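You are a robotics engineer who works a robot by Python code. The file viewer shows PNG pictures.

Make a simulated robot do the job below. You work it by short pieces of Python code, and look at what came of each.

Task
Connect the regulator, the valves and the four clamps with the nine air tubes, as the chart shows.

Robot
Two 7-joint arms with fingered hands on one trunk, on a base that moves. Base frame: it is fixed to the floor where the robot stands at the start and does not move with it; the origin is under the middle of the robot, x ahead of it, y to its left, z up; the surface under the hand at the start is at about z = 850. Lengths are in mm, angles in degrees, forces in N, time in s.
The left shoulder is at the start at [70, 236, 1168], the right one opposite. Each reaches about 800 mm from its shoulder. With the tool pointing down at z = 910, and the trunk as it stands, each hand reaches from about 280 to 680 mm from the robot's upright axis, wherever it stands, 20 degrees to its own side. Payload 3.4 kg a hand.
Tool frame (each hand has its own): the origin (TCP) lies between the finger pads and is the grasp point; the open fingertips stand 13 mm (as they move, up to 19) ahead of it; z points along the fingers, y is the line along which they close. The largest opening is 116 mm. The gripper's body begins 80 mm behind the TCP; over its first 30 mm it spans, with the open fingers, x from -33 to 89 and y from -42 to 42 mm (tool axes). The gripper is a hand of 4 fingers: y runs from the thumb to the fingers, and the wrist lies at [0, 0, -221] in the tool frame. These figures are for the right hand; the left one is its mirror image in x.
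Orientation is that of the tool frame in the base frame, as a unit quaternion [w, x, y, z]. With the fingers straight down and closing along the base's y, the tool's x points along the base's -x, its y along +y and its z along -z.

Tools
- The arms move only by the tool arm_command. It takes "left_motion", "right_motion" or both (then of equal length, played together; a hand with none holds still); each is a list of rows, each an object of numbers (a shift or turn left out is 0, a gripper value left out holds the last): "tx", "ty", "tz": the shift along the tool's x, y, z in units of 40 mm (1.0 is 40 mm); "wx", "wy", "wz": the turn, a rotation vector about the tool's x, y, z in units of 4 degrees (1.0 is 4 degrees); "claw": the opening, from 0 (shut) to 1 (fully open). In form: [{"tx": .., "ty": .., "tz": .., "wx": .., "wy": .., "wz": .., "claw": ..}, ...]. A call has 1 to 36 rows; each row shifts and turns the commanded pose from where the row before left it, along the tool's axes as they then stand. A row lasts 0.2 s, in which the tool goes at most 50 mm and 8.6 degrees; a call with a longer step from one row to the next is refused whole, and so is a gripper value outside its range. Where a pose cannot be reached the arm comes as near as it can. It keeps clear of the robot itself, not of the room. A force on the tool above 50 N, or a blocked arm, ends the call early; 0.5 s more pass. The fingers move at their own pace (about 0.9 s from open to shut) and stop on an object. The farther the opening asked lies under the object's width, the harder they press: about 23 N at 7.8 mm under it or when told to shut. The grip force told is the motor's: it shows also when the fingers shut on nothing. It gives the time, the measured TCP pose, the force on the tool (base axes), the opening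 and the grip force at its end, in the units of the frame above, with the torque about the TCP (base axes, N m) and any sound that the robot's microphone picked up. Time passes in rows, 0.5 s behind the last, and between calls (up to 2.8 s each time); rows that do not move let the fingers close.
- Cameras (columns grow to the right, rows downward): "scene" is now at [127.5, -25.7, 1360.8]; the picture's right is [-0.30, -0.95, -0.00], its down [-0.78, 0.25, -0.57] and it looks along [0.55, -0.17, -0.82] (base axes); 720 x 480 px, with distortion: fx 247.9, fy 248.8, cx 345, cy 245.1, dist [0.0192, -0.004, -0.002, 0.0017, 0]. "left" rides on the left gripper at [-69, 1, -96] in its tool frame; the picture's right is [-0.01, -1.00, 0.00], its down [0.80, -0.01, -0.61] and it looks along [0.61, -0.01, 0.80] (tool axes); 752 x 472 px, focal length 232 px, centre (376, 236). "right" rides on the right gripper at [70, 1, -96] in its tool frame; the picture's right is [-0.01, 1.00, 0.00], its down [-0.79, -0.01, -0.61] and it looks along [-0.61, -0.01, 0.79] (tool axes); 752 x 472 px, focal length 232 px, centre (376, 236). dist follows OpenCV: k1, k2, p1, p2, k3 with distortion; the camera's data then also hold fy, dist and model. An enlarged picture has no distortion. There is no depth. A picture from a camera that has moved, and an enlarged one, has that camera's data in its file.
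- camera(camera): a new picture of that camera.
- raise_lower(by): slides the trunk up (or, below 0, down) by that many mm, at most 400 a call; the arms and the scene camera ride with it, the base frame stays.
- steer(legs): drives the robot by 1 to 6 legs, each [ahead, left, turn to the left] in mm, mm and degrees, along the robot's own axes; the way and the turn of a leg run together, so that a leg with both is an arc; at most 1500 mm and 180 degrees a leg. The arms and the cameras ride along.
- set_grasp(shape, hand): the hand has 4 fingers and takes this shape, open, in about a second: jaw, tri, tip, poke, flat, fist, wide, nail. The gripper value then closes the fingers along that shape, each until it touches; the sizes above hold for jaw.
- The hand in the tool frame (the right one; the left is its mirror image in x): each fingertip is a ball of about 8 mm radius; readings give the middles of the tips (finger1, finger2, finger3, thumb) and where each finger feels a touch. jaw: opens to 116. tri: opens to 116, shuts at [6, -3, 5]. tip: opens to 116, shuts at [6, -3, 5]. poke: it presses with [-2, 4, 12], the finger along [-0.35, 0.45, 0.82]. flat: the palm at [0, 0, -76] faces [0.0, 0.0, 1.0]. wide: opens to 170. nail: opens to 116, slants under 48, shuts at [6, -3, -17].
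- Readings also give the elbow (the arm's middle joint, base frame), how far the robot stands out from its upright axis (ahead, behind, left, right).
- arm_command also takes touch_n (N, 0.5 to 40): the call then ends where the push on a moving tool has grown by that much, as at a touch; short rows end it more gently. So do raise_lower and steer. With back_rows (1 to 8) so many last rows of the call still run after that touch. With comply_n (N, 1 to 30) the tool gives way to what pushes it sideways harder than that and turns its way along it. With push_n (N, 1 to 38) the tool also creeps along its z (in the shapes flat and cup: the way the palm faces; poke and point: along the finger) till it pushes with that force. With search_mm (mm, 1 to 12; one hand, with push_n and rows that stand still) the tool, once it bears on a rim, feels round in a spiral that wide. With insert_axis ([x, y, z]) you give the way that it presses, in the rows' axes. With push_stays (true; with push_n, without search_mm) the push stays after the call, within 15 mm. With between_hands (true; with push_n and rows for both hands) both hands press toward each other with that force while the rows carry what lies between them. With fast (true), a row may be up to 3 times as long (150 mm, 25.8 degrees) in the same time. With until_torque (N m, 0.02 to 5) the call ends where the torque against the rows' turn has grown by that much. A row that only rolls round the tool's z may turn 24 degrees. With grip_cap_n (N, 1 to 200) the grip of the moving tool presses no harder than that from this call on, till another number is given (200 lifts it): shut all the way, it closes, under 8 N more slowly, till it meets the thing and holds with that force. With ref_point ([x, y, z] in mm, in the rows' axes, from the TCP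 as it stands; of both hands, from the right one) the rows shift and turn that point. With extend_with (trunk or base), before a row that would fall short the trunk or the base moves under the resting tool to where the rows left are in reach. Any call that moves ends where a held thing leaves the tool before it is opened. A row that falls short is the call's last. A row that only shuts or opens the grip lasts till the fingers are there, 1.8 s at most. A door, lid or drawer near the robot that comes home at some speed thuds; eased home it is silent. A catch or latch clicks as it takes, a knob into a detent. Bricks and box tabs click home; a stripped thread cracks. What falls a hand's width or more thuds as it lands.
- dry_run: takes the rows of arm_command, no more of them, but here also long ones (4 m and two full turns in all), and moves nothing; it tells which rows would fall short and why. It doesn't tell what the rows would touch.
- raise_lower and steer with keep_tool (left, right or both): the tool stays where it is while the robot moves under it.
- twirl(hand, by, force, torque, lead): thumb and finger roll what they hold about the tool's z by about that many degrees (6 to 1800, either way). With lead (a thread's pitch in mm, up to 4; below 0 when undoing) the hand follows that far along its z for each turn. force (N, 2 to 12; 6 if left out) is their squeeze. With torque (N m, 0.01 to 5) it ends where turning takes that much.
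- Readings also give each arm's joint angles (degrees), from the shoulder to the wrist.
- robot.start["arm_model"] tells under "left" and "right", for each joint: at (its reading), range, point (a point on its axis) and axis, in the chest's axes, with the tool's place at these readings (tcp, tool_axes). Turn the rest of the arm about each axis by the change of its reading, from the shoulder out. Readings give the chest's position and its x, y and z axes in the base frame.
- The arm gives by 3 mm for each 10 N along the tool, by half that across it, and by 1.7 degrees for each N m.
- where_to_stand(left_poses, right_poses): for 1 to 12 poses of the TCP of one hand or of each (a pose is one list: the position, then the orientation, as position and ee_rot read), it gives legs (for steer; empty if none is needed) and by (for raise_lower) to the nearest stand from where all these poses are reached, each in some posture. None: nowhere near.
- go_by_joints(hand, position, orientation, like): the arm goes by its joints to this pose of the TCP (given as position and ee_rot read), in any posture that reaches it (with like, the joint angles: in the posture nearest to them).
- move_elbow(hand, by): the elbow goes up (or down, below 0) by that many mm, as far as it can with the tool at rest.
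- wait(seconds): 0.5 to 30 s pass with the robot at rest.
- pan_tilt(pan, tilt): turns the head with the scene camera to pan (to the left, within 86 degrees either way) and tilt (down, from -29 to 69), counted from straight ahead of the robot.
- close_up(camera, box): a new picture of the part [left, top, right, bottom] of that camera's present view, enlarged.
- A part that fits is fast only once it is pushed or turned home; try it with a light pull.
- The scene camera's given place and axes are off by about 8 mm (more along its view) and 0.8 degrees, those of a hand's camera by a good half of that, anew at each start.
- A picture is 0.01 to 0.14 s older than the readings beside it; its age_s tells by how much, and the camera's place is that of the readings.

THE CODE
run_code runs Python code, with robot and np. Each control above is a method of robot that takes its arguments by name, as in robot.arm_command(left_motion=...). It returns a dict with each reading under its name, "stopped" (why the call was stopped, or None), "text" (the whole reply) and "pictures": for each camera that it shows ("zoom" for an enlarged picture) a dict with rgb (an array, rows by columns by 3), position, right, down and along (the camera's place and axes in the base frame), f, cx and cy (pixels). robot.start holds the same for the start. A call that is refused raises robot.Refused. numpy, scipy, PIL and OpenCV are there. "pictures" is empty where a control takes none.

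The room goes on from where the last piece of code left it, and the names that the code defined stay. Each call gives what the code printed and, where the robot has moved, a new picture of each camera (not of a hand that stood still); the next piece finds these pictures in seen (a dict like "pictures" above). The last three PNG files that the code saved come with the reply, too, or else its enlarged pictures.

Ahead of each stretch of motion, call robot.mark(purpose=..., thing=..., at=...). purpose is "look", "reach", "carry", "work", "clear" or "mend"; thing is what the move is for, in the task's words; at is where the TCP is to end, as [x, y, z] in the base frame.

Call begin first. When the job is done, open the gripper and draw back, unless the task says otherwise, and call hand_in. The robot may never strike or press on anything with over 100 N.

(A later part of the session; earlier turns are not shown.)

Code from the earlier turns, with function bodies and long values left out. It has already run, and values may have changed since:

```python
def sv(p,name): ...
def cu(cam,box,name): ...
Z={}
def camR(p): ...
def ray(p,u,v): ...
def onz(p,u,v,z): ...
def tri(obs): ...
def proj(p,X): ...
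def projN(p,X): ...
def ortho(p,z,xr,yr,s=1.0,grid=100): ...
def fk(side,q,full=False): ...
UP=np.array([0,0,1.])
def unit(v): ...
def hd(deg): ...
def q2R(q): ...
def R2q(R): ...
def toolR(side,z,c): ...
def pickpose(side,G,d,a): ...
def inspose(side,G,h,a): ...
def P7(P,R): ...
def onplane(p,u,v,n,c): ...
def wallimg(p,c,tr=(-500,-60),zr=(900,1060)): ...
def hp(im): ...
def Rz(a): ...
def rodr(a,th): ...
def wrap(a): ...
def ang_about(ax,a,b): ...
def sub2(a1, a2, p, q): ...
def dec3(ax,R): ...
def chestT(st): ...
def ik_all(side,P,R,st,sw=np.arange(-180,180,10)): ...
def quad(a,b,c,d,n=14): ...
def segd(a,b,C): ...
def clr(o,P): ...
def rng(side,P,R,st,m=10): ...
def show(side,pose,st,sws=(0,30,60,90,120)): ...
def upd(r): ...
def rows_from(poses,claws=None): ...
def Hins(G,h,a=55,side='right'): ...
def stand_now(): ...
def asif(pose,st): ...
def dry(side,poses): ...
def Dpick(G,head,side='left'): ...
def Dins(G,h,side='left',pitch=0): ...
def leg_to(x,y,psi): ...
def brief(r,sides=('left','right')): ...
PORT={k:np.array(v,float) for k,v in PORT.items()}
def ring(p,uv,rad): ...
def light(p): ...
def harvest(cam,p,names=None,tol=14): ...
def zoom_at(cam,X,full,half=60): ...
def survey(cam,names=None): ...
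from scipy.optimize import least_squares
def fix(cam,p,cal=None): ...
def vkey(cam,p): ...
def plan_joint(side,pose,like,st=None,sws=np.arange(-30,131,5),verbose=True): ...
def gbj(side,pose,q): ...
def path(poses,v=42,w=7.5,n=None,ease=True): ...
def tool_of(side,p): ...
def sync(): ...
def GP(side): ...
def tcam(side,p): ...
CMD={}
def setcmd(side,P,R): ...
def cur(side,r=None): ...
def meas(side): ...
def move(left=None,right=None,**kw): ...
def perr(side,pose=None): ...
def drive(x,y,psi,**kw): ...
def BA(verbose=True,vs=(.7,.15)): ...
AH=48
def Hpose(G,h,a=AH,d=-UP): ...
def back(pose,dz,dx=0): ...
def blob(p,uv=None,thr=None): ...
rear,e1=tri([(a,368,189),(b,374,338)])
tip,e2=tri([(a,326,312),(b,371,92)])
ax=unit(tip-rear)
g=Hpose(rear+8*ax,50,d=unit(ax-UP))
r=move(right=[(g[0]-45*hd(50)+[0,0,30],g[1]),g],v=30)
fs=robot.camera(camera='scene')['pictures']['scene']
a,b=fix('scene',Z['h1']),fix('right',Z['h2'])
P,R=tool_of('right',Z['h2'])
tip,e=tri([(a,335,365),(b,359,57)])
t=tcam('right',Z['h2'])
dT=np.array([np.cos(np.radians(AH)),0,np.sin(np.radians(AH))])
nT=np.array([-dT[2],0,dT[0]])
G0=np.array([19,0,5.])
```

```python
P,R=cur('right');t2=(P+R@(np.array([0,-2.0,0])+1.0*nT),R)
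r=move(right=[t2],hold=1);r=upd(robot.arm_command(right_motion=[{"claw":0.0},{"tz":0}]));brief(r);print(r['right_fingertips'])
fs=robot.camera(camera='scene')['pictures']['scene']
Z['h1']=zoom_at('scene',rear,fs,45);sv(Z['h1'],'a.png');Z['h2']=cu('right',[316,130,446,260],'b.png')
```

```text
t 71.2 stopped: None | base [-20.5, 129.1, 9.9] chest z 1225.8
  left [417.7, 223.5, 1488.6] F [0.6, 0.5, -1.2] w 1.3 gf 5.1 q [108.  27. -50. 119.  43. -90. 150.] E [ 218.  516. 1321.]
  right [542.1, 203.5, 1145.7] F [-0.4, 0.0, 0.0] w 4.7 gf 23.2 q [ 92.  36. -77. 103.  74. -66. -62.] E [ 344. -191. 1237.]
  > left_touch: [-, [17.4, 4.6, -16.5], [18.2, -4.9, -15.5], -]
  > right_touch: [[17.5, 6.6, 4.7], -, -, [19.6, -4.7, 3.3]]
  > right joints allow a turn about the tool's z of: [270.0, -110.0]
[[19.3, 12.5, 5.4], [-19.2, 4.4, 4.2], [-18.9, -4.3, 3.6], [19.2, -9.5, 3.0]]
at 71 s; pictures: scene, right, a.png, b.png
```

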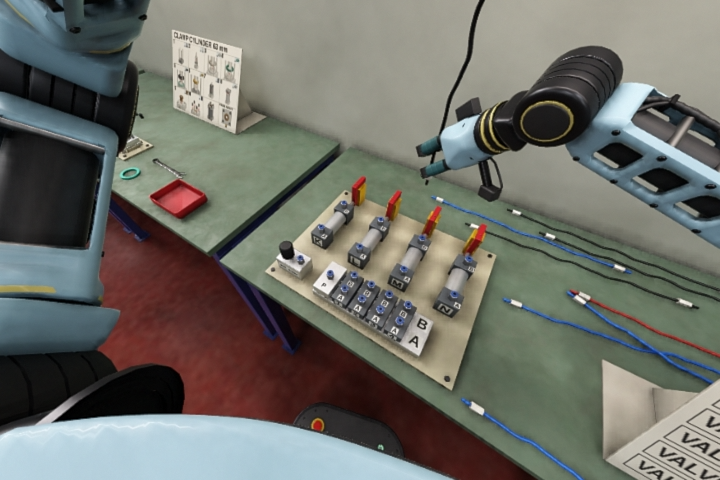

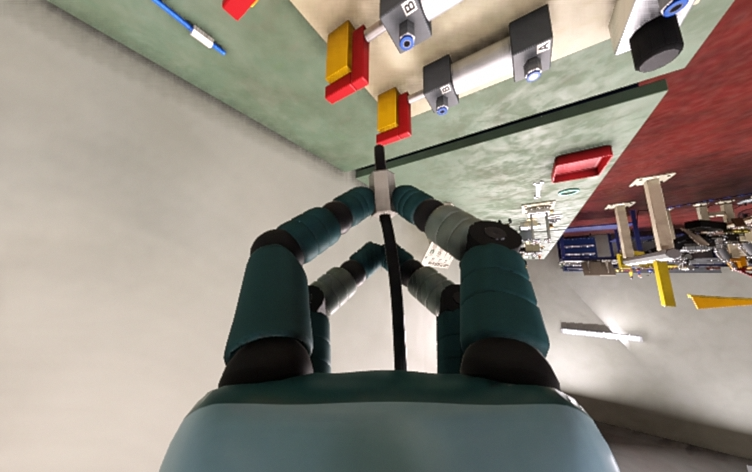

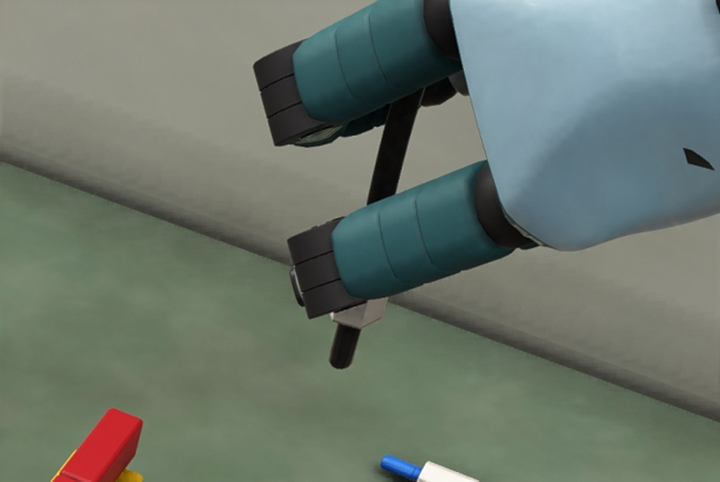

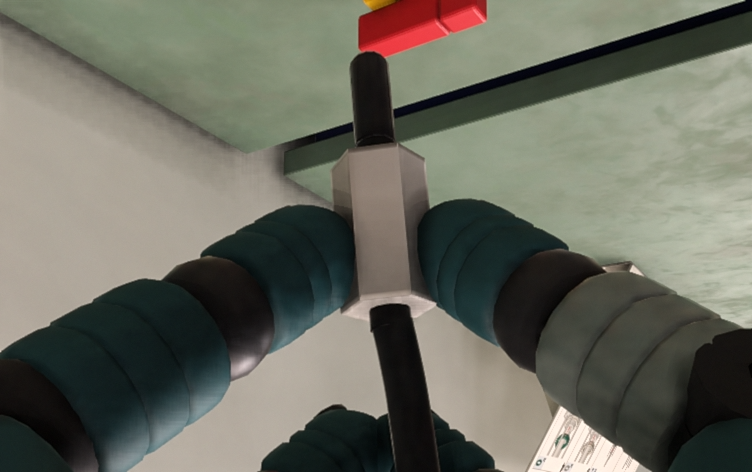

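```python
hR=Hpose(PORT['LB']+[0,0,31+12],55)
hL=Dins(PORT['1B']+[0,0,31+25],-8,pitch=7)
wl=[Dins([440,300,1330],-10,pitch=3),Dins([455,320,1200],-10,pitch=5),Dins([410,295,1060],-8,pitch=7),hL]
wr=[Hpose([560,250,1080],53),hR]
move(left=wl,right=wr,v=26,dryonly=True)
robot.mark(purpose="carry",thing="first black air tube, to clamp L port B and valve 1 port B",at=hR[0].round().tolist())
r=move(left=wl,right=wr,v=26);brief(r);perr('left');perr('right')
```

```text
22 rows; every row is in reach
left fingertips at the last pose, as now bent (base frame): [[388.0, 284.0, 1019.0], [382.0, 287.0, 982.0], [379.0, 267.0, 982.0], [386.0, 269.0, 1019.0]]
right fingertips at the last pose, as now bent (base frame): [[562.0, 290.0, 972.0], [584.0, 308.0, 998.0], [592.0, 303.0, 998.0], [579.0, 276.0, 973.0]]
t 77.1 stopped: None | base [-20.5, 129.1, 9.9] chest z 1227.5
  left [399.4, 273.5, 999.2] F [0.0, -0.1, 0.3] w 0.0 gf 23.4 q [-12.  35. -41. 135. -48. -40. 153.] E [-45. 508. 996.]
  right [577.0, 292.3, 987.5] F [0.0, -0.7, -0.9] w 4.1 gf 10.3 q [ 77.  18. -85.  77.  65. -48. -70.] E [ 358. -103. 1170.]
  > left_touch: [-, [17.7, 6.8, -9.0], [18.2, -4.2, -12.6], -]
  > right_touch: [[18.4, 5.2, 5.2], -, -, [19.0, -5.7, 3.4]]
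  > left joints allow a turn about the tool's z of: [360.0, -110.0]
  > right joints allow a turn about the tool's z of: [280.0, -110.0]
  err left [-1.5 -1.6  1. ] [-0.3  0.2 -0.3]
  err right [-1.1  0.2 -0.4] [-0.1  0.2 -0.1]
at 77 s; pictures: scene, right, left
```

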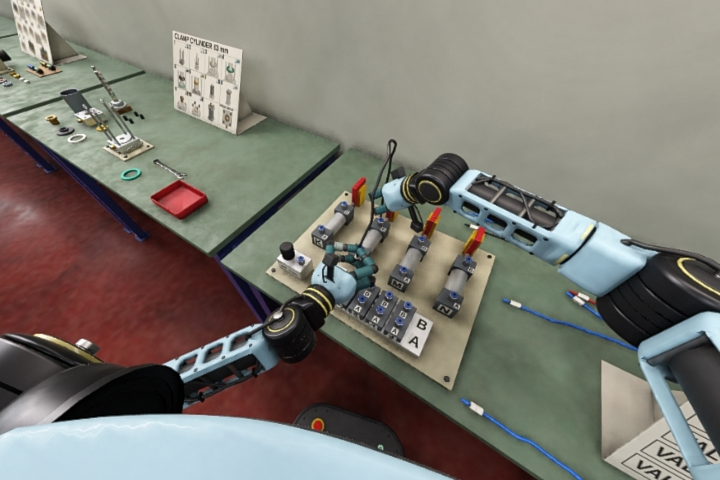

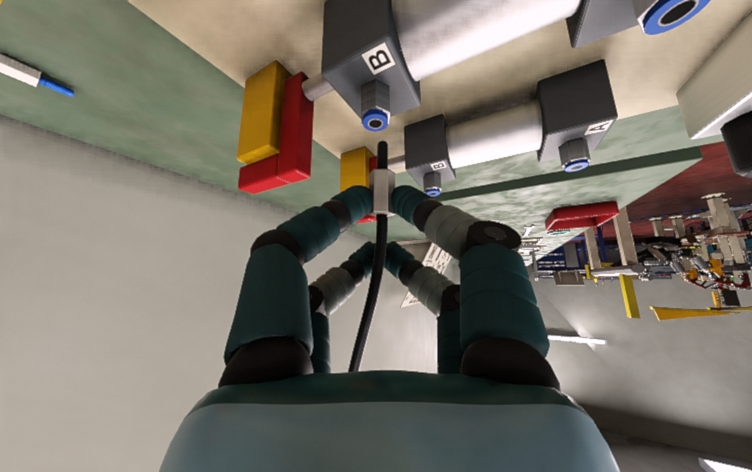

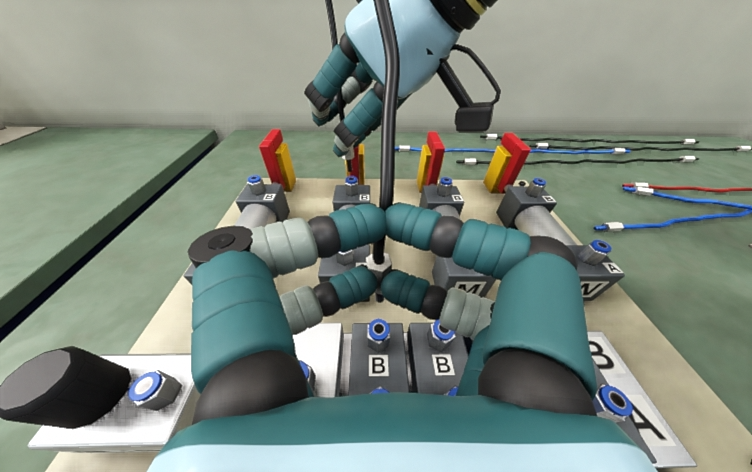

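```python
print(r['left_fingertips'],r['right_fingertips'])
Z['i1']=cu('right',[316,100,446,230],'a.png');Z['i2']=cu('left',[306,120,406,200],'b.png');Z['i3']=cu('left',[296,200,456,350],'c.png')
```

```text
[[-19.3, 6.2, -18.0], [18.9, 9.8, -16.6], [19.2, -7.6, -19.4], [-19.2, -6.5, -17.3]] [[19.3, 12.5, 5.4], [-19.2, 4.4, 4.2], [-18.9, -4.3, 3.6], [18.6, -10.9, 5.3]]
at 77 s; pictures: a.png, b.png, c.png
```

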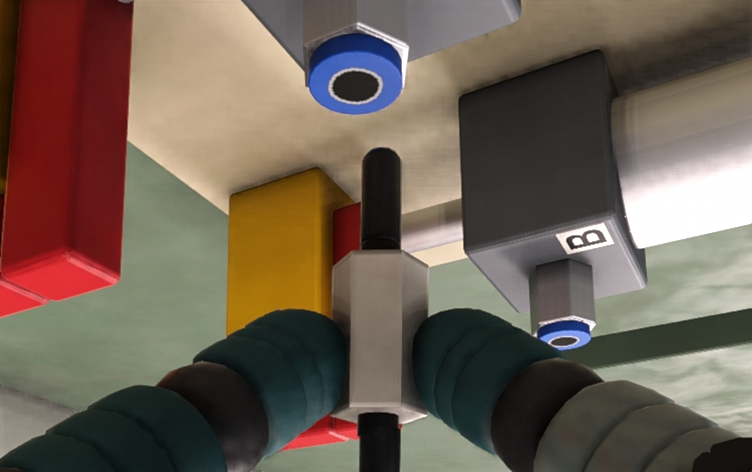

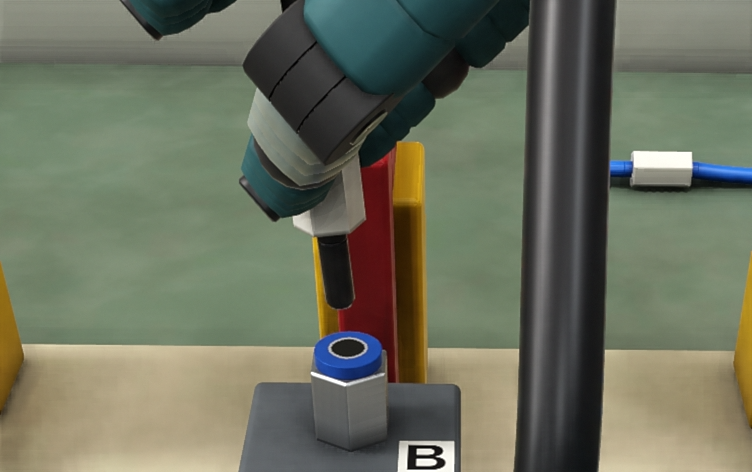

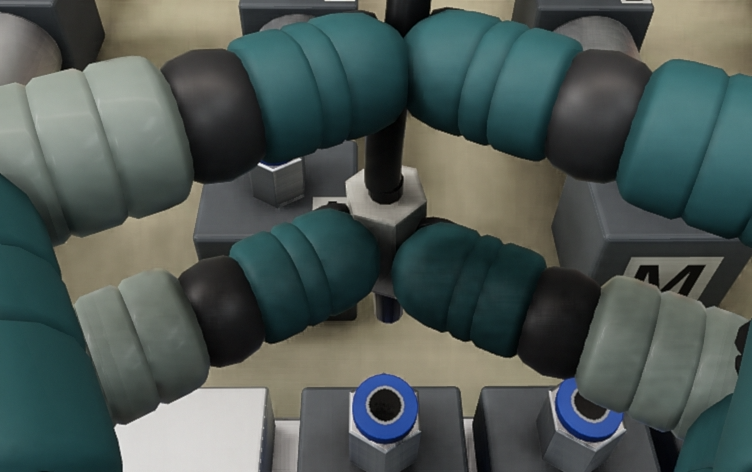

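```python
Z['i4']=cu('left',[346,240,416,345],'a.png')
fs=robot.camera(camera='scene')['pictures']['scene']
Z['i5']=zoom_at('scene',PORT['1B']+[0,0,30],fs,45);sv(Z['i5'],'b.png')
print(survey('left'),survey('right',['LB','KB','KA','LA']))
BA()
sv(Z['i4'],'a.png');sv(Z['i5'],'b.png')
```

```text
['1B', '4A', 'KB', 'LB', 'MB', 'NA', 'NB', 'R'] ['LB']
rms 0.04 max 0.13 n 124 views 14 view shift sd [0.27 0.25 0.2  0.03 0.04 0.03]
{'scene': array([-6.3 ,  1.81, -2.44, -0.24,  0.37, -0.85]), 'left': array([-3.39, -1.67, -1.11, -0.29,  0.39, -0.08]), 'right': array([-0.77, -2.43, -6.8 ,  0.11, -0.23,  0.13])}
{'R': [367.6, 415.7, 925.0], 'P': [361.5, 330.9, 924.9], '1B': [381.7, 277.7, 924.9], '1A': [340.1, 283.2, 924.9], '2B': [375.9, 233.1, 924.9], '2A': [334.3, 238.6, 924.9], '3B': [370.1, 188.5, 924.9], '3A': [328.4, 193.9, 924.9], '4B': [364.2, 143.9, 924.9], '4A': [322.6, 149.3, 924.9], 'KA': [476.6, 416.6, 927.9], 'KB': [587.7, 402.1, 927.9], 'LA': [460.9, 297.6, 927.9], 'LB': [572.1, 283.1, 927.9], 'MA': [445.4, 178.6, 927.9], 'MB': [556.5, 164.1, 928.0], 'NA': [429.8, 59.6, 927.9], 'NB': [540.9, 45.1, 927.9]}
at 77 s; pictures: a.png, b.png
```

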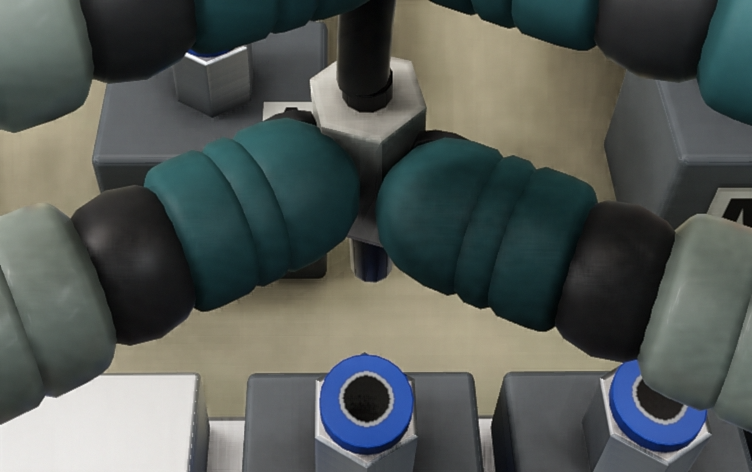

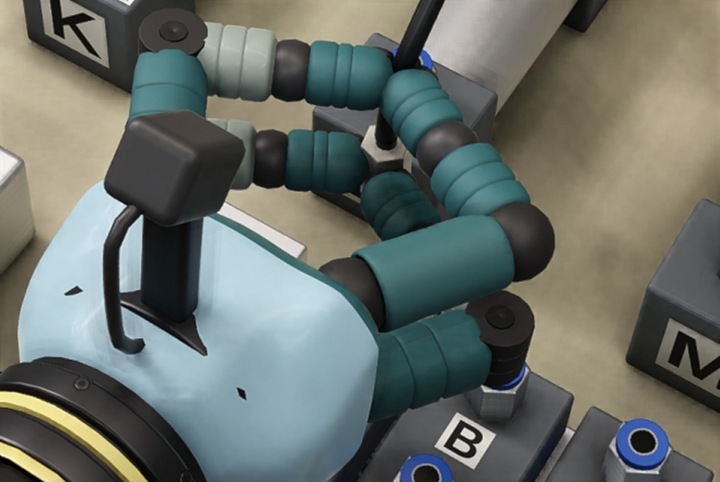

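```python
p=fix('left',Z['i4']);P,R=tool_of('left',Z['i4'])
cor=np.array([(311,80),(378,142),(425,112),(414,62)],float)
def model(x):
    rear=x[:3];d=unit([x[3],x[4],-1]);e1=unit(np.cross([0,1,0],d));e2=np.cross(d,e1)
    return rear,d,[rear+6.85*(np.cos(x[5]+k*np.pi/3)*e1+np.sin(x[5]+k*np.pi/3)*e2) for k in range(6)]
def res(x):
    rear,d,cs=model(x);uv=np.array([proj(p,c) for c in cs])
    return np.r_[np.concatenate([(uv[np.linalg.norm(uv-c,axis=1).argmin()]-c) for c in cor]),proj(p,rear)-[368,98],proj(p,rear+38*d)-[371,267]]
best=min([least_squares(res,np.r_[P+R@[12,0,-10],0,0,ph]) for ph in (0,.3,.6,.9)],key=lambda s:s.cost)
rear,d,_=model(best.x);print(best.fun.round(),'rear',rear,'tool',R.T@(rear-P),'d',d,'tip',rear+38*d,'port',PORT['1B'],proj(p,PORT['1B']))
q=fix('scene',Z['i5']);print(tri([(p,368,98),(q,385,145)]))
for z in (-13,-11,-9,-7):
    rr=onplane(p,368,98,R[:,2],R[:,2]@P+z);o,dd=ray(p,371,267);b_=dd@(rr-o);tt=b_+np.sqrt(b_**2-np.sum((rr-o)**2)+38**2);tp=o+dd*tt;print(z,R.T@(rr-P),tp,unit(tp-rr))
```

```text
[ 0. -1.  1.  2.  1. -1. -1.  3. -1. -3.  0.  0.] rear [388.49 278.82 989.54] tool [ 10.43   1.15 -10.48] d [ 0.   -0.05 -1.  ] tip [388.57 277.08 951.58] port [381.74 277.74 924.9 ] [368.15 398.56]
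(array([389.77, 278.33, 986.76]), [0.39, 0.39])
-13 [  8.46   1.17 -13.  ] [387.29 277.4  953.85] [ 0.03 -0.05 -1.  ]
-11 [ 10.39   1.1  -11.  ] [388.52 277.13 951.68] [ 0.01 -0.05 -1.  ]
-9 [12.32  1.02 -9.  ] [389.75 276.86 949.51] [ 0.   -0.04 -1.  ]
-7 [14.25  0.95 -7.  ] [390.97 276.59 947.35] [-0.01 -0.04 -1.  ]
at 77 s; pictures: none, as the robot has not moved
```

```python
P,R=cur('left');dlt=PORT['1B']+[0,0,3]-np.array([389.1,277.0,950.6])+[0,-0.3,0]
robot.mark(purpose="carry",thing="first black air tube, to valve 1 port B",at=(P+dlt).round().tolist())
r=move(left=[(P+dlt,R)],v=7,hold=2);brief(r,['left']);perr('left')
Z['i4']=cu('left',[346,240,416,345],'a.png')
```

```text
t 79.3 stopped: None | base [-20.5, 129.1, 9.9] chest z 1227.8
  left [393.9, 274.6, 975.2] F [-0.7, -0.2, -0.5] w 0.0 gf 23.1 q [-21.  29. -35. 132. -52. -31. 151.] E [-76. 475. 988.]
  > left_touch: [-, [17.2, 7.0, -8.6], [17.6, -3.8, -12.0], -]
  > right_touch: [[18.6, 7.0, 5.0], -, -, [18.2, -5.7, 4.4]]
  > left joints allow a turn about the tool's z of: [360.0, -110.0]
  err left [ 0.3 -0.9 -0.3] [-0.3  0.2 -0.3]
at 79 s; pictures: scene, left, a.png
```

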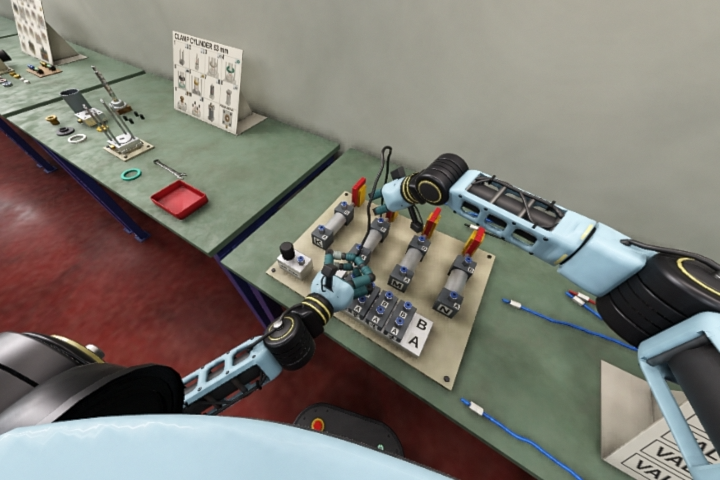

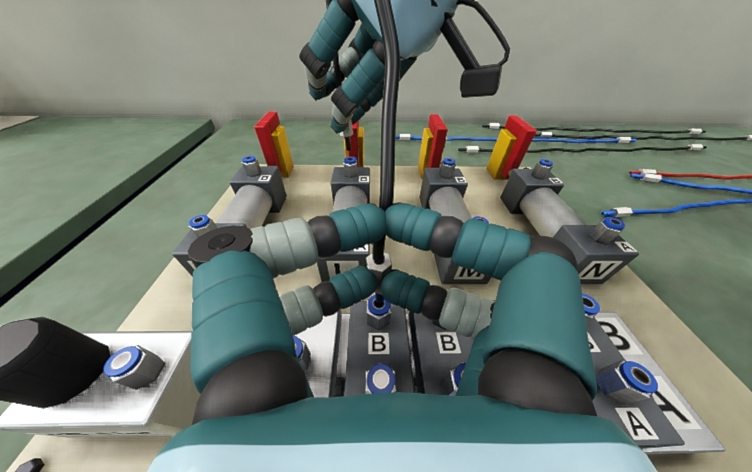

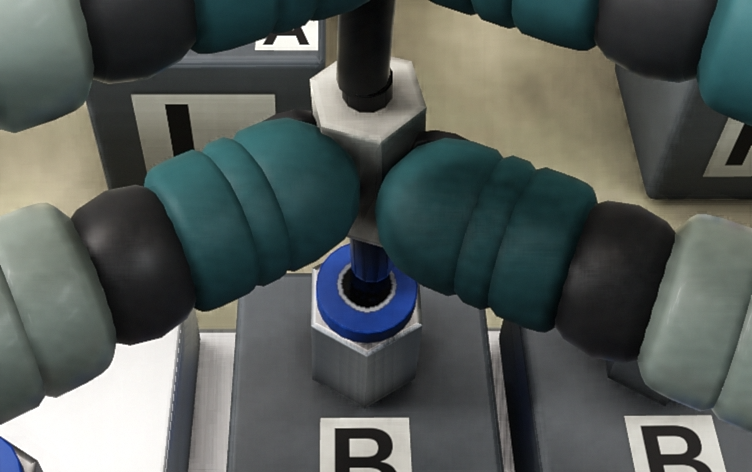

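```python
P,R=cur('left');robot.mark(purpose="work",thing="push the first black air tube into valve 1 port B",at=(P+[0,0,-16]).round().tolist())
P1=P+[-0.7,0.6,-1];P2=P1+[0,0,-14]
r=move(left=[(P1,R),(P2,R)],v=1.5,touch_n=2.5);brief(r,['left']);print(P)
Z['i4']=cu('left',[346,240,416,345],'a.png')
```

```text
t 81.2 stopped: stopped in row 7 (left hand): the force on the tool changed by as much as was asked; the commanded pose now lies on the row's line, as far along as the tool got | base [-20.5, 129.1, 9.9] chest z 1227.7
  left [393.1, 275.8, 970.1] F [0.3, -0.1, -1.1] w 0.0 gf 23.0 q [-22.  27. -34. 131. -53. -29. 151.] E [-81. 472. 988.]
  > left_touch: [-, [17.8, 6.6, -8.2], [18.5, -2.7, -12.9], -]
  > right_touch: [[18.4, 7.0, 4.9], -, -, [18.1, -6.1, 4.7]]
  > left joints allow a turn about the tool's z of: [360.0, -120.0]
  > stopped in row 7 (left hand): the force on the tool changed by as much as was asked; the commanded pose now lies on the row's line, as far along as the tool got
[393.58 275.53 975.51]
at 81 s; pictures: scene, left, a.png
```

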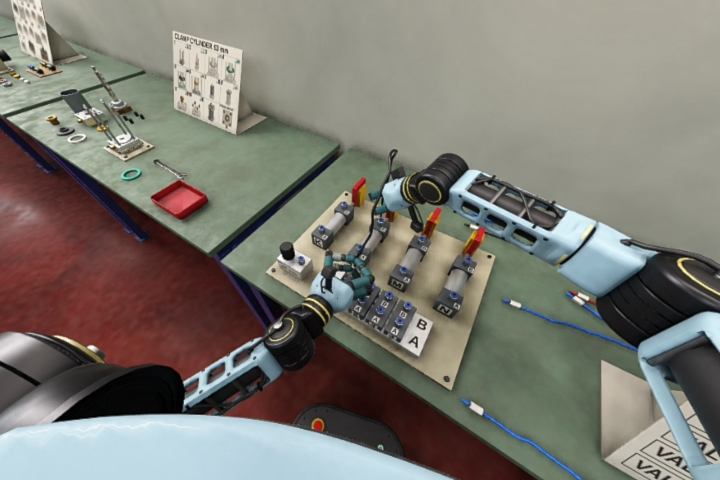

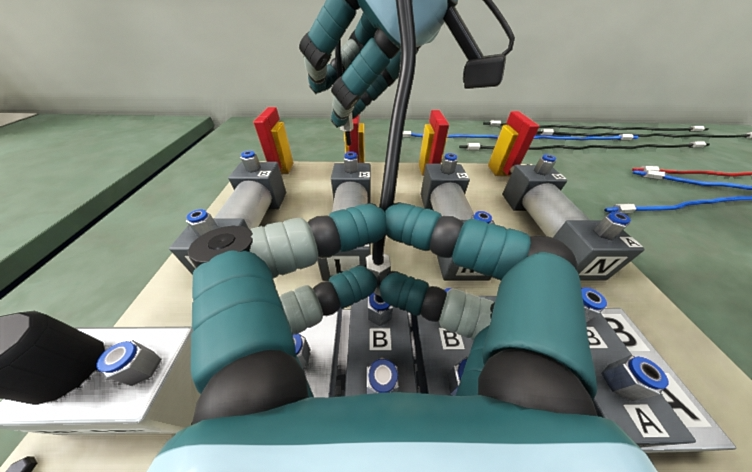

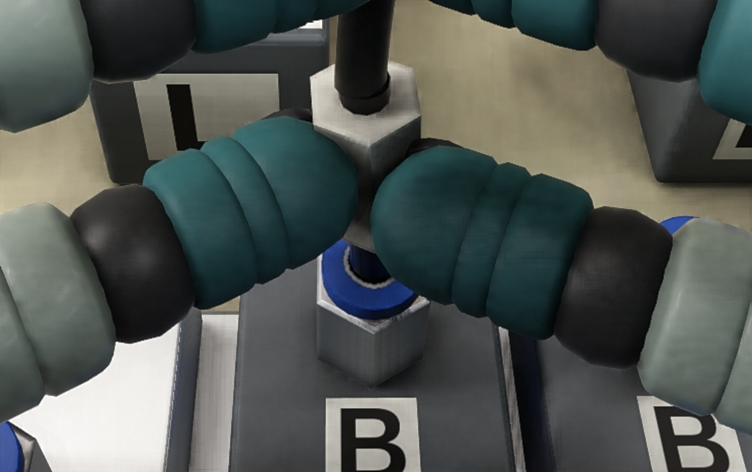

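```python
def stepz(side,dz,n=1,hold=2,**kw):
    P,R=cur(side);v=R.T@np.array([0,0,dz/n])/40
    r=upd(robot.arm_command(**{side+'_motion':[dict(tx=float(v[0]),ty=float(v[1]),tz=float(v[2]))]*n+[{"tz":0}]*hold},**kw));CMD[side]=meas(side) if r['stopped'] else (P+[0,0,dz],R)
    print(r['time'],r['stopped'],r[side+'_position'],r.get(side+'_mean force',r[side+'_ft_force']),r[side+'_grip_force'],r.get(side+'_touch'),[l for l in r['text'].split('\n') if 'sound' in l or 'click' in l]);return r
r=stepz('left',-2.5,2)
Z['i4']=cu('left',[346,240,416,345],'a.png')
```

```text
82.8 None [392.6, 275.3, 968.8] [-0.54, 0.99, 3.12] 23.0 [None, [18.5, 7.2, -9.4], [17.6, -3.1, -13.1], None] []
at 83 s; pictures: scene, a.png
```

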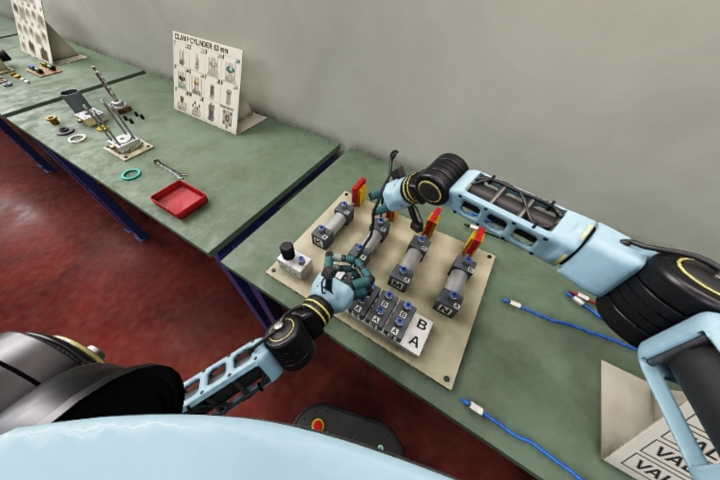

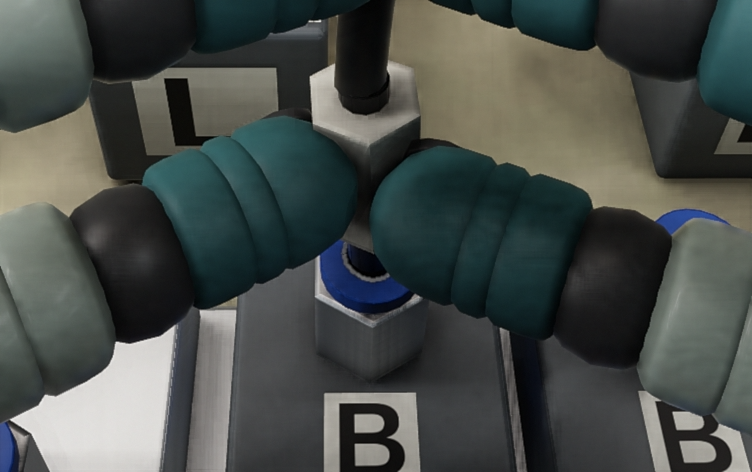

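```python
r=stepz('left',-2.5,2)
Z['i4']=cu('left',[346,240,416,345],'a.png')
```

```text
84.2 None [394.2, 276.8, 967.6] [-0.1, 1.18, 3.61] 23.0 [None, [19.7, 6.9, -9.7], [18.2, -3.0, -13.4], None] []
at 84 s; pictures: scene, a.png
```

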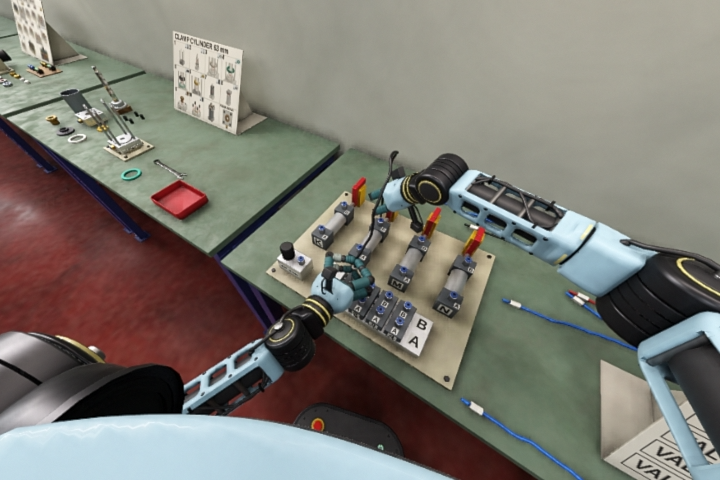

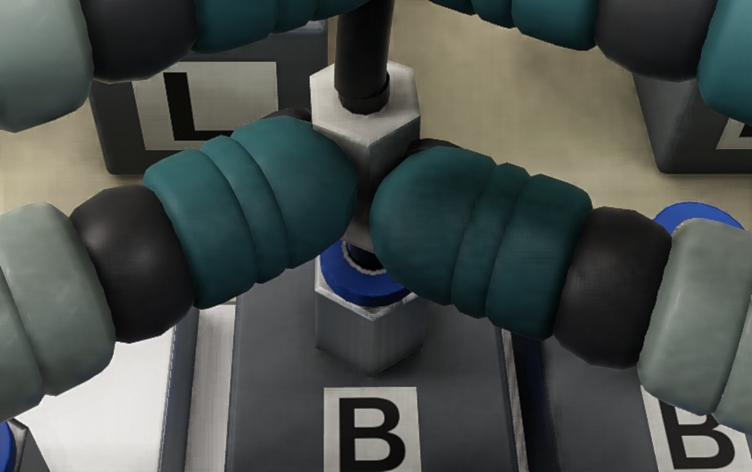

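```python
r=stepz('left',-3,2)
Z['i4']=cu('left',[346,240,416,345],'a.png')
if r['left_mean force'][2]<6:
    r=stepz('left',-2.5,2)
    Z['i5']=cu('left',[346,240,416,345],'b.png')
```

```text
85.1 None [394.0, 274.4, 965.3] [-0.88, 0.02, 9.05] 23.2 [None, [17.9, 7.3, -9.3], [17.8, -3.1, -13.4], None] []
at 85 s; pictures: scene, a.png
```

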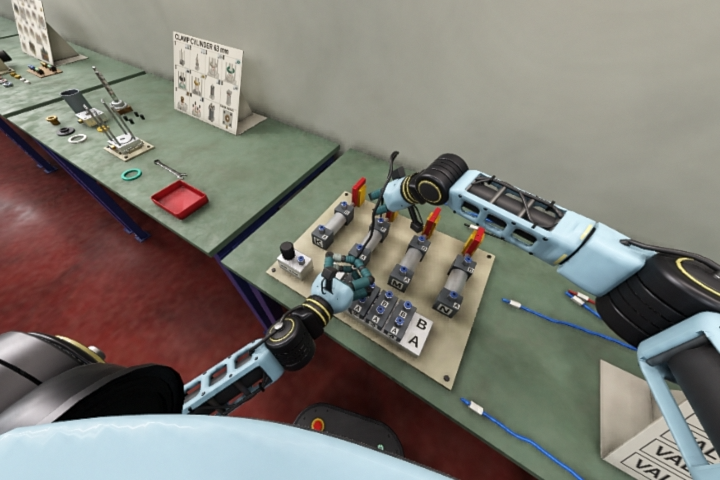

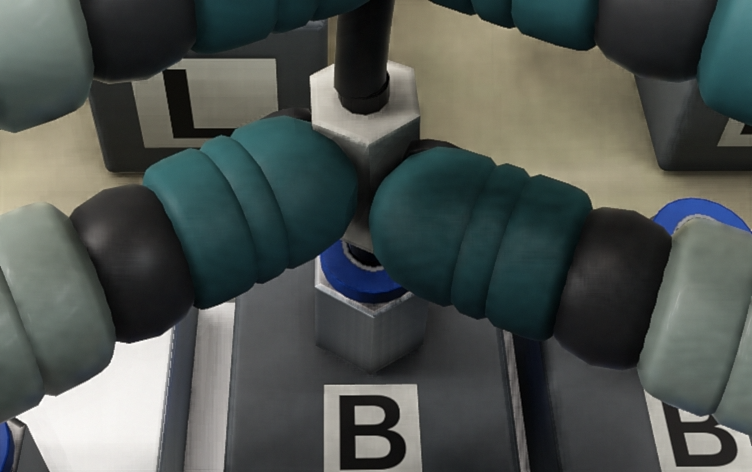

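```python
for i in range(2):
    r=stepz('left',-2.5,2)
    Z['i4']=cu('left',[346,240,416,345],'ab'[i]+'.png')
    if r['left_mean force'][2]>22: break
```

```text
86.0 None [392.8, 275.2, 963.0] [-0.03, 0.29, 11.44] 22.6 [None, [18.7, 6.8, -9.3], [17.9, -2.0, -13.9], None] []
86.9 None [392.1, 274.8, 960.4] [-1.47, 1.01, 9.46] 23.2 [None, [19.1, 6.5, -9.6], [17.3, -1.9, -14.0], None] []
at 87 s; pictures: scene, left, a.png, b.png
```

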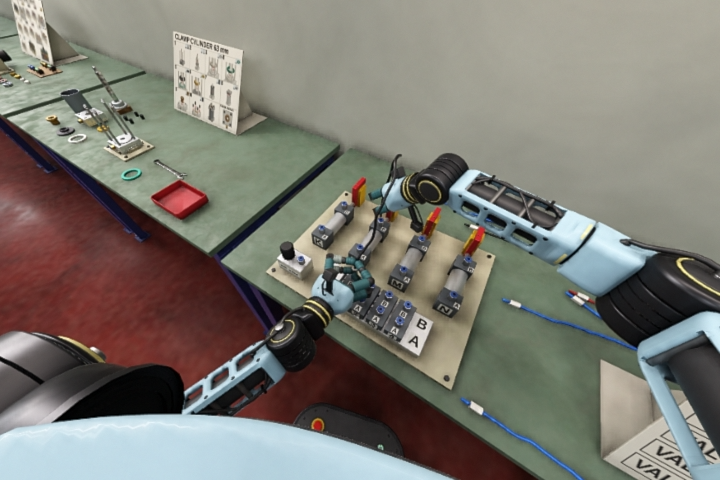

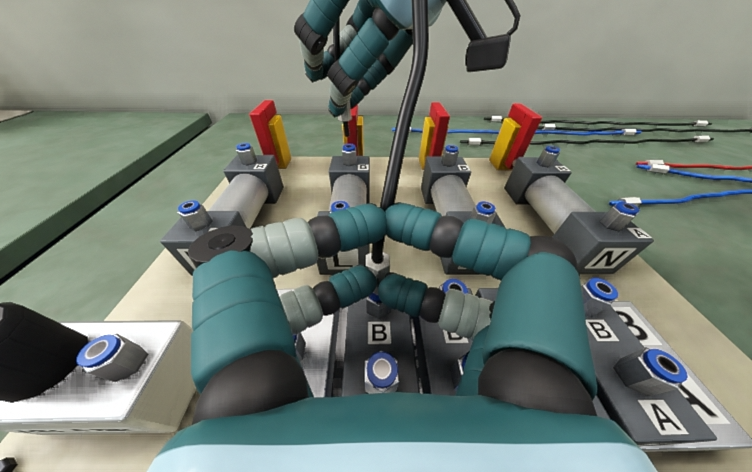

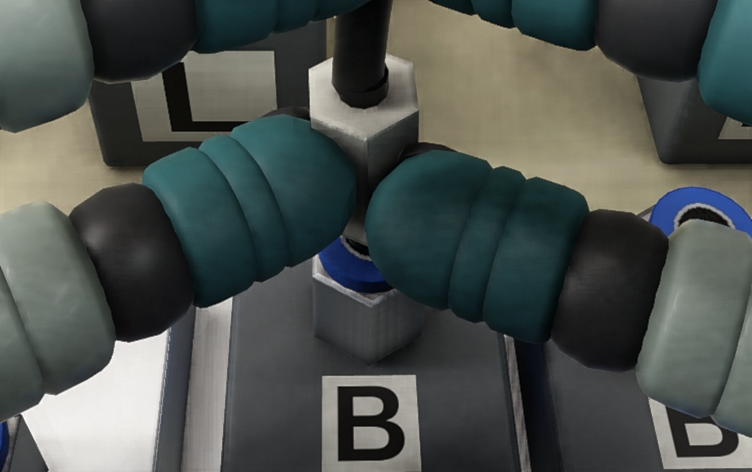

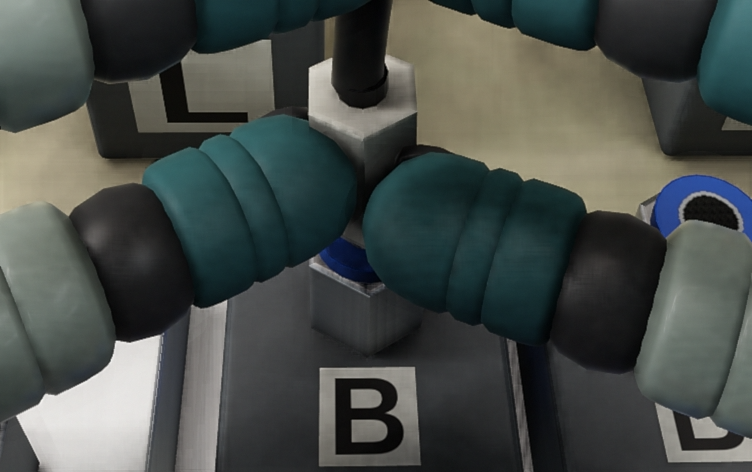

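```python
for i in range(2):
    r=stepz('left',-2.5,2)
    Z['i4']=cu('left',[346,240,416,345],'ab'[i]+'.png')
    if r['left_mean force'][2]>15: break
print(r['text'])
```

```text
87.9 None [393.8, 274.8, 956.9] [-2.08, 0.97, 9.5] 23.6 [None, [18.9, 7.0, -10.3], [17.0, -2.7, -13.5], None] []
88.8 None [393.7, 274.4, 956.4] [-1.33, 1.3, 16.02] 22.7 [None, [17.9, 7.2, -9.6], [15.9, -2.0, -12.9], None] []
time: 88.8
left_position: [393.7, 274.4, 956.4]
left_ee_rot: [0.66, 0.054, 0.747, -0.05]
left_ft_force: [-2.2, 0.9, 17.2]
left_mean force: [-1.33, 1.3, 16.02]
left_torque: [0.11, 0.17, 0.03]
left_grip_width: 0.0
left_grip_force: 22.7
left_shape: nail
left_fingertips: [[-19.3, 6.2, -18.0], [19.7, 11.3, -17.5], [18.6, -5.4, -23.7], [-19.2, -6.5, -17.3]]
left_touch: [-, [17.9, 7.2, -9.6], [15.9, -2.0, -12.9], -]
left_joint angles: [-24.9, 23.0, -31.4, 128.4, -54.3, -23.7, 149.5]
left_elbow: [-92.6, 450.7, 982.8]
right_position: [575.5, 292.6, 988.0]
right_ee_rot: [0.317, -0.43, 0.83, 0.164]
right_ft_force: [0.3, 0.3, 0.9]
right_mean force: [-0.08, 0.0, 0.03]
right_torque: [0.03, -0.01, -0.01]
right_grip_width: 4.0
right_grip_force: 10.3
right_shape: tip
right_fingertips: [[19.3, 12.5, 5.4], [-19.2, 4.4, 4.2], [-18.9, -4.3, 3.6], [18.1, -10.9, 5.2]]
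right_touch: [[17.8, 5.8, 5.1], -, -, [18.5, -5.9, 4.4]]
right_joint angles: [77.0, 17.4, -85.1, 77.0, 65.1, -48.0, -70.9]
right_elbow: [359.1, -104.0, 1172.4]
left joints allow a turn about the tool's z of: [360.0, -130.0]
trunk travel left (down, up): [-735.0, 205.0]
robot x, y, heading: [-20.5, 129.1, 9.9]
stands out: [652.0, 263.0, 400.0, 357.0]
chest position: [-20.4, 130.3, 1228.7]
chest axes: [[0.9857, 0.1687, -0.0001], [-0.1687, 0.9857, -0.0003], [0.0001, 0.0003, 1.0]]
head pan, tilt: [15.0, 52.1]
at 89 s; pictures: scene, a.png, b.png
```

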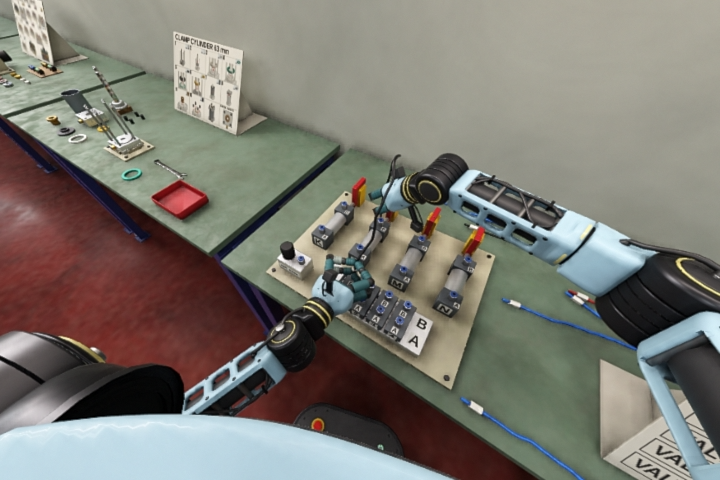

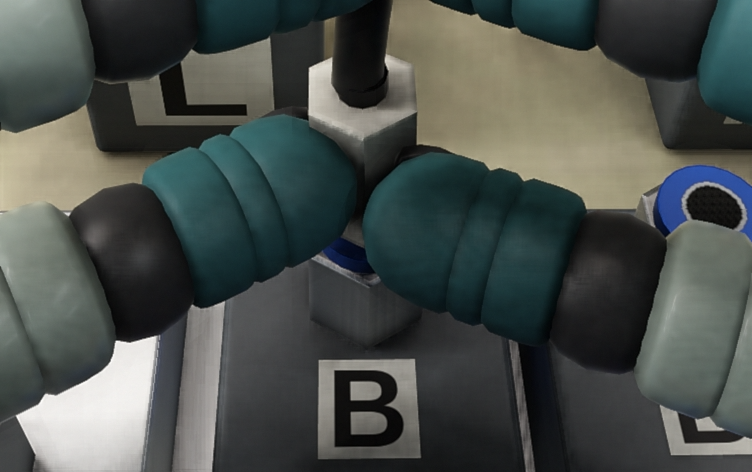

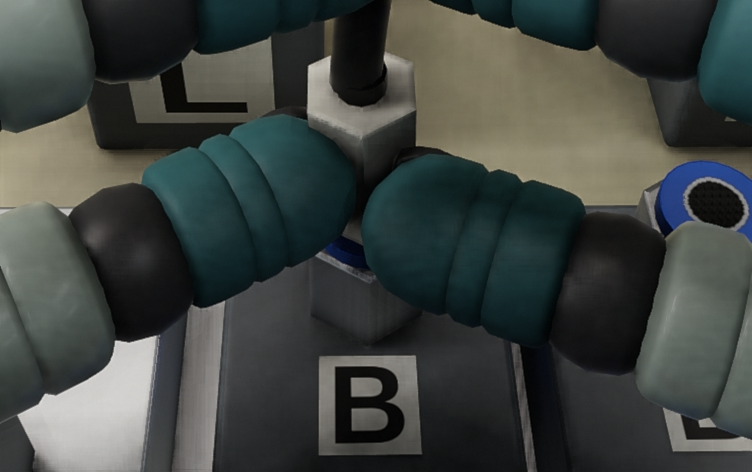

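```python
print(cur('left')[0])
r=stepz('left',7.5,3)
Z['i4']=cu('left',[346,240,416,345],'a.png')
```

```text
[393.1 275.8 952.1]
90.4 None [392.8, 275.8, 959.1] [-1.43, 1.83, -2.3] 5.1 [None, None, [16.5, 0.5, -17.3], None] []
at 91 s; pictures: scene, a.png
```

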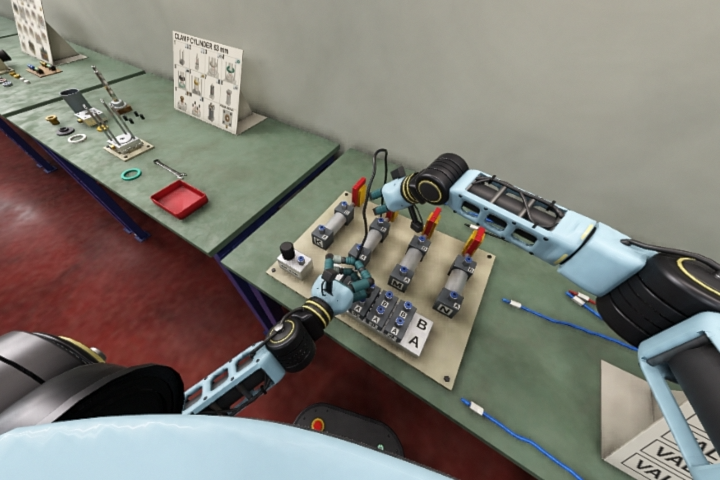

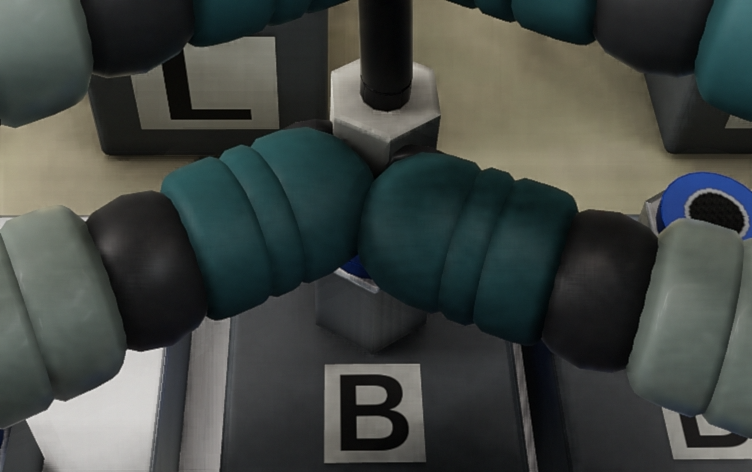

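```python
P,R=cur('left');t=(P-70*hd(-8)+[0,0,22],R)
robot.mark(purpose="clear",thing="first black air tube at valve 1",at=t[0].round().tolist())
r=upd(robot.arm_command(left_motion=[{"claw":22/116}]))
r=move(left=[t],v=25);brief(r)
fl=robot.camera(camera='left')['pictures']['left'];fs=robot.camera(camera='scene')['pictures']['scene']
Z['j1']=zoom_at('left',PORT['1B']+[0,0,10],fl,50);sv(Z['j1'],'a.png')
Z['j2']=zoom_at('left',PORT['LB']+[0,0,15],fl,45);sv(Z['j2'],'b.png')
Z['j3']=cu('right',[316,100,446,230],'c.png')
```

```text
t 92.9 stopped: None | base [-20.5, 129.1, 9.9] chest z 1227.7
  left [326.0, 284.6, 980.6] F [0.4, 0.5, -0.3] w 22.2 gf 0.0 q [-46.  22. -25. 141. -63. -16. 150.] E [-174.  432. 1030.]
  right [577.5, 292.6, 988.0] F [0.0, -0.2, -0.9] w 4.0 gf 10.5 q [ 77.  18. -85.  77.  65. -48. -71.] E [ 356. -101. 1170.]
  > right_touch: [[17.7, 7.1, 5.3], -, -, [18.7, -5.7, 4.4]]
  > left joints allow a turn about the tool's z of: [350.0, -160.0]
at 93 s; pictures: scene, left, a.png, b.png, c.png
```

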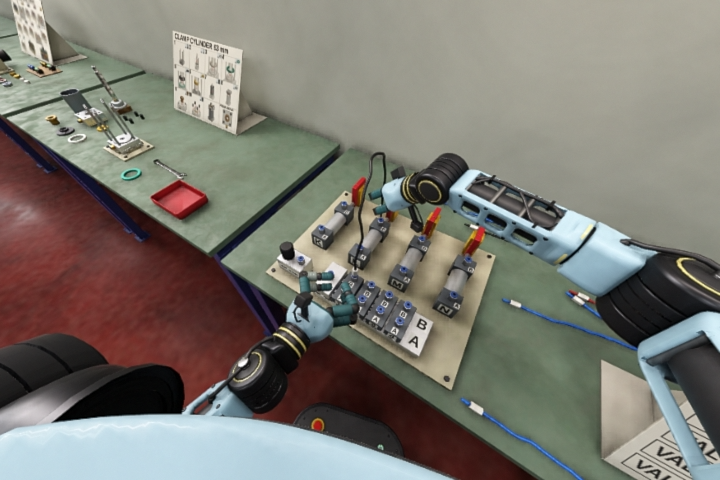

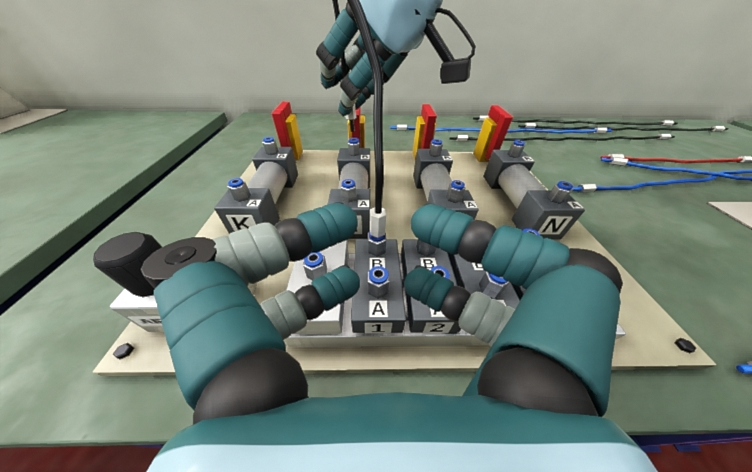

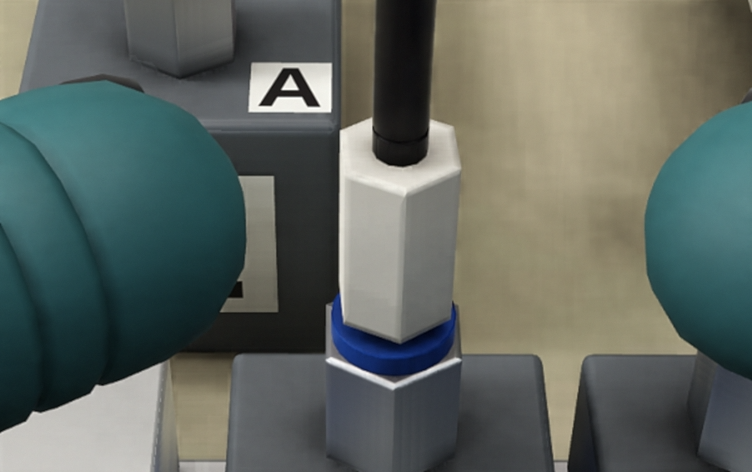

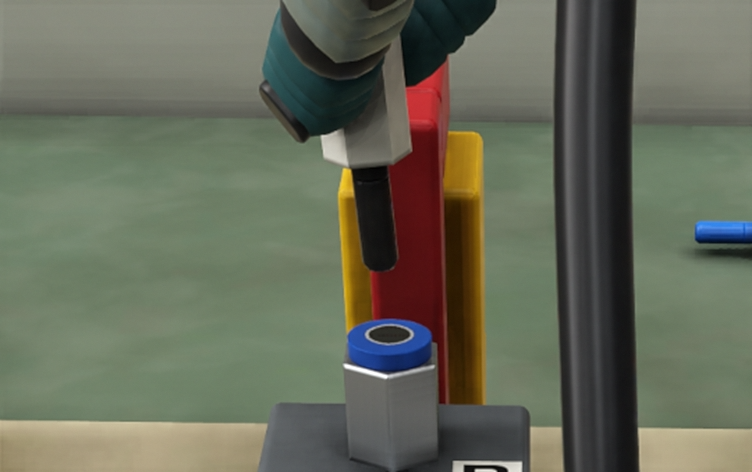

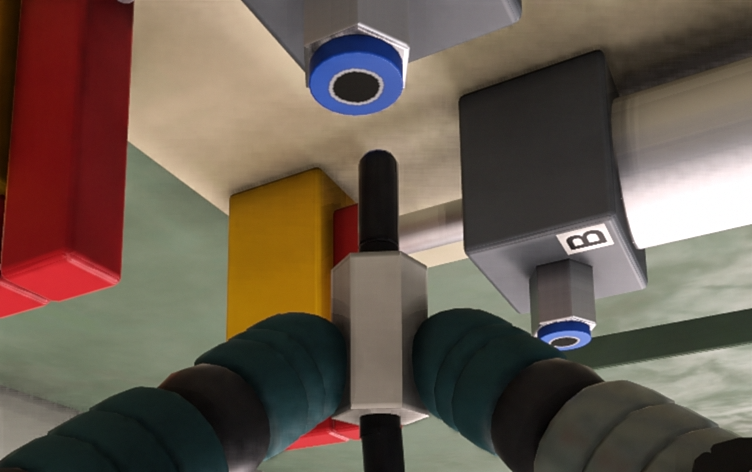

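```python
def anchor(cam,p,port,uv=None):
    """shift the camera sideways so that it sees the port where it is"""
    q=fix(cam,p);X=PORT[port]
    if uv is None: uv=ring(p,proj(q,X),60)[:2]
    o,d=ray(q,*uv);q['position']=o+(X-(o+d*((X-o)@d)));return q
def height_on(q,uv,X):
    o,d=ray(q,*uv);t=((X-o)[:2]@d[:2])/(d[:2]@d[:2]);Y=o+t*d;return (Y-X).round(1)
q=fix('left',Z['j1']);print('1B rear',height_on(q,(400,155),PORT['1B']),'collet',height_on(q,(393,318),PORT['1B']))
a=anchor('left',Z['j2'],'LB');b=anchor('right',Z['j3'],'LB')
tip,e=tri([(a,380,265),(b,378,161)]);fr,e2=tri([(a,367,153),(b,379,266)]);d=unit(tip-fr)
print('tip-port',tip-PORT['LB'],e,'front',fr-PORT['LB'],e2,'d',d,np.linalg.norm(tip-fr))
```

```text
1B rear [ 0.   0.3 22.8] collet [ 0.1  0.4 -1.2]
tip-port [-3.1   1.18 12.82] [0.22, 0.22] front [-2.35  2.12 29.41] [0.19, 0.19] d [-0.04 -0.06 -1.  ] 16.629221008784466
at 93 s; pictures: none, as the robot has not moved
```

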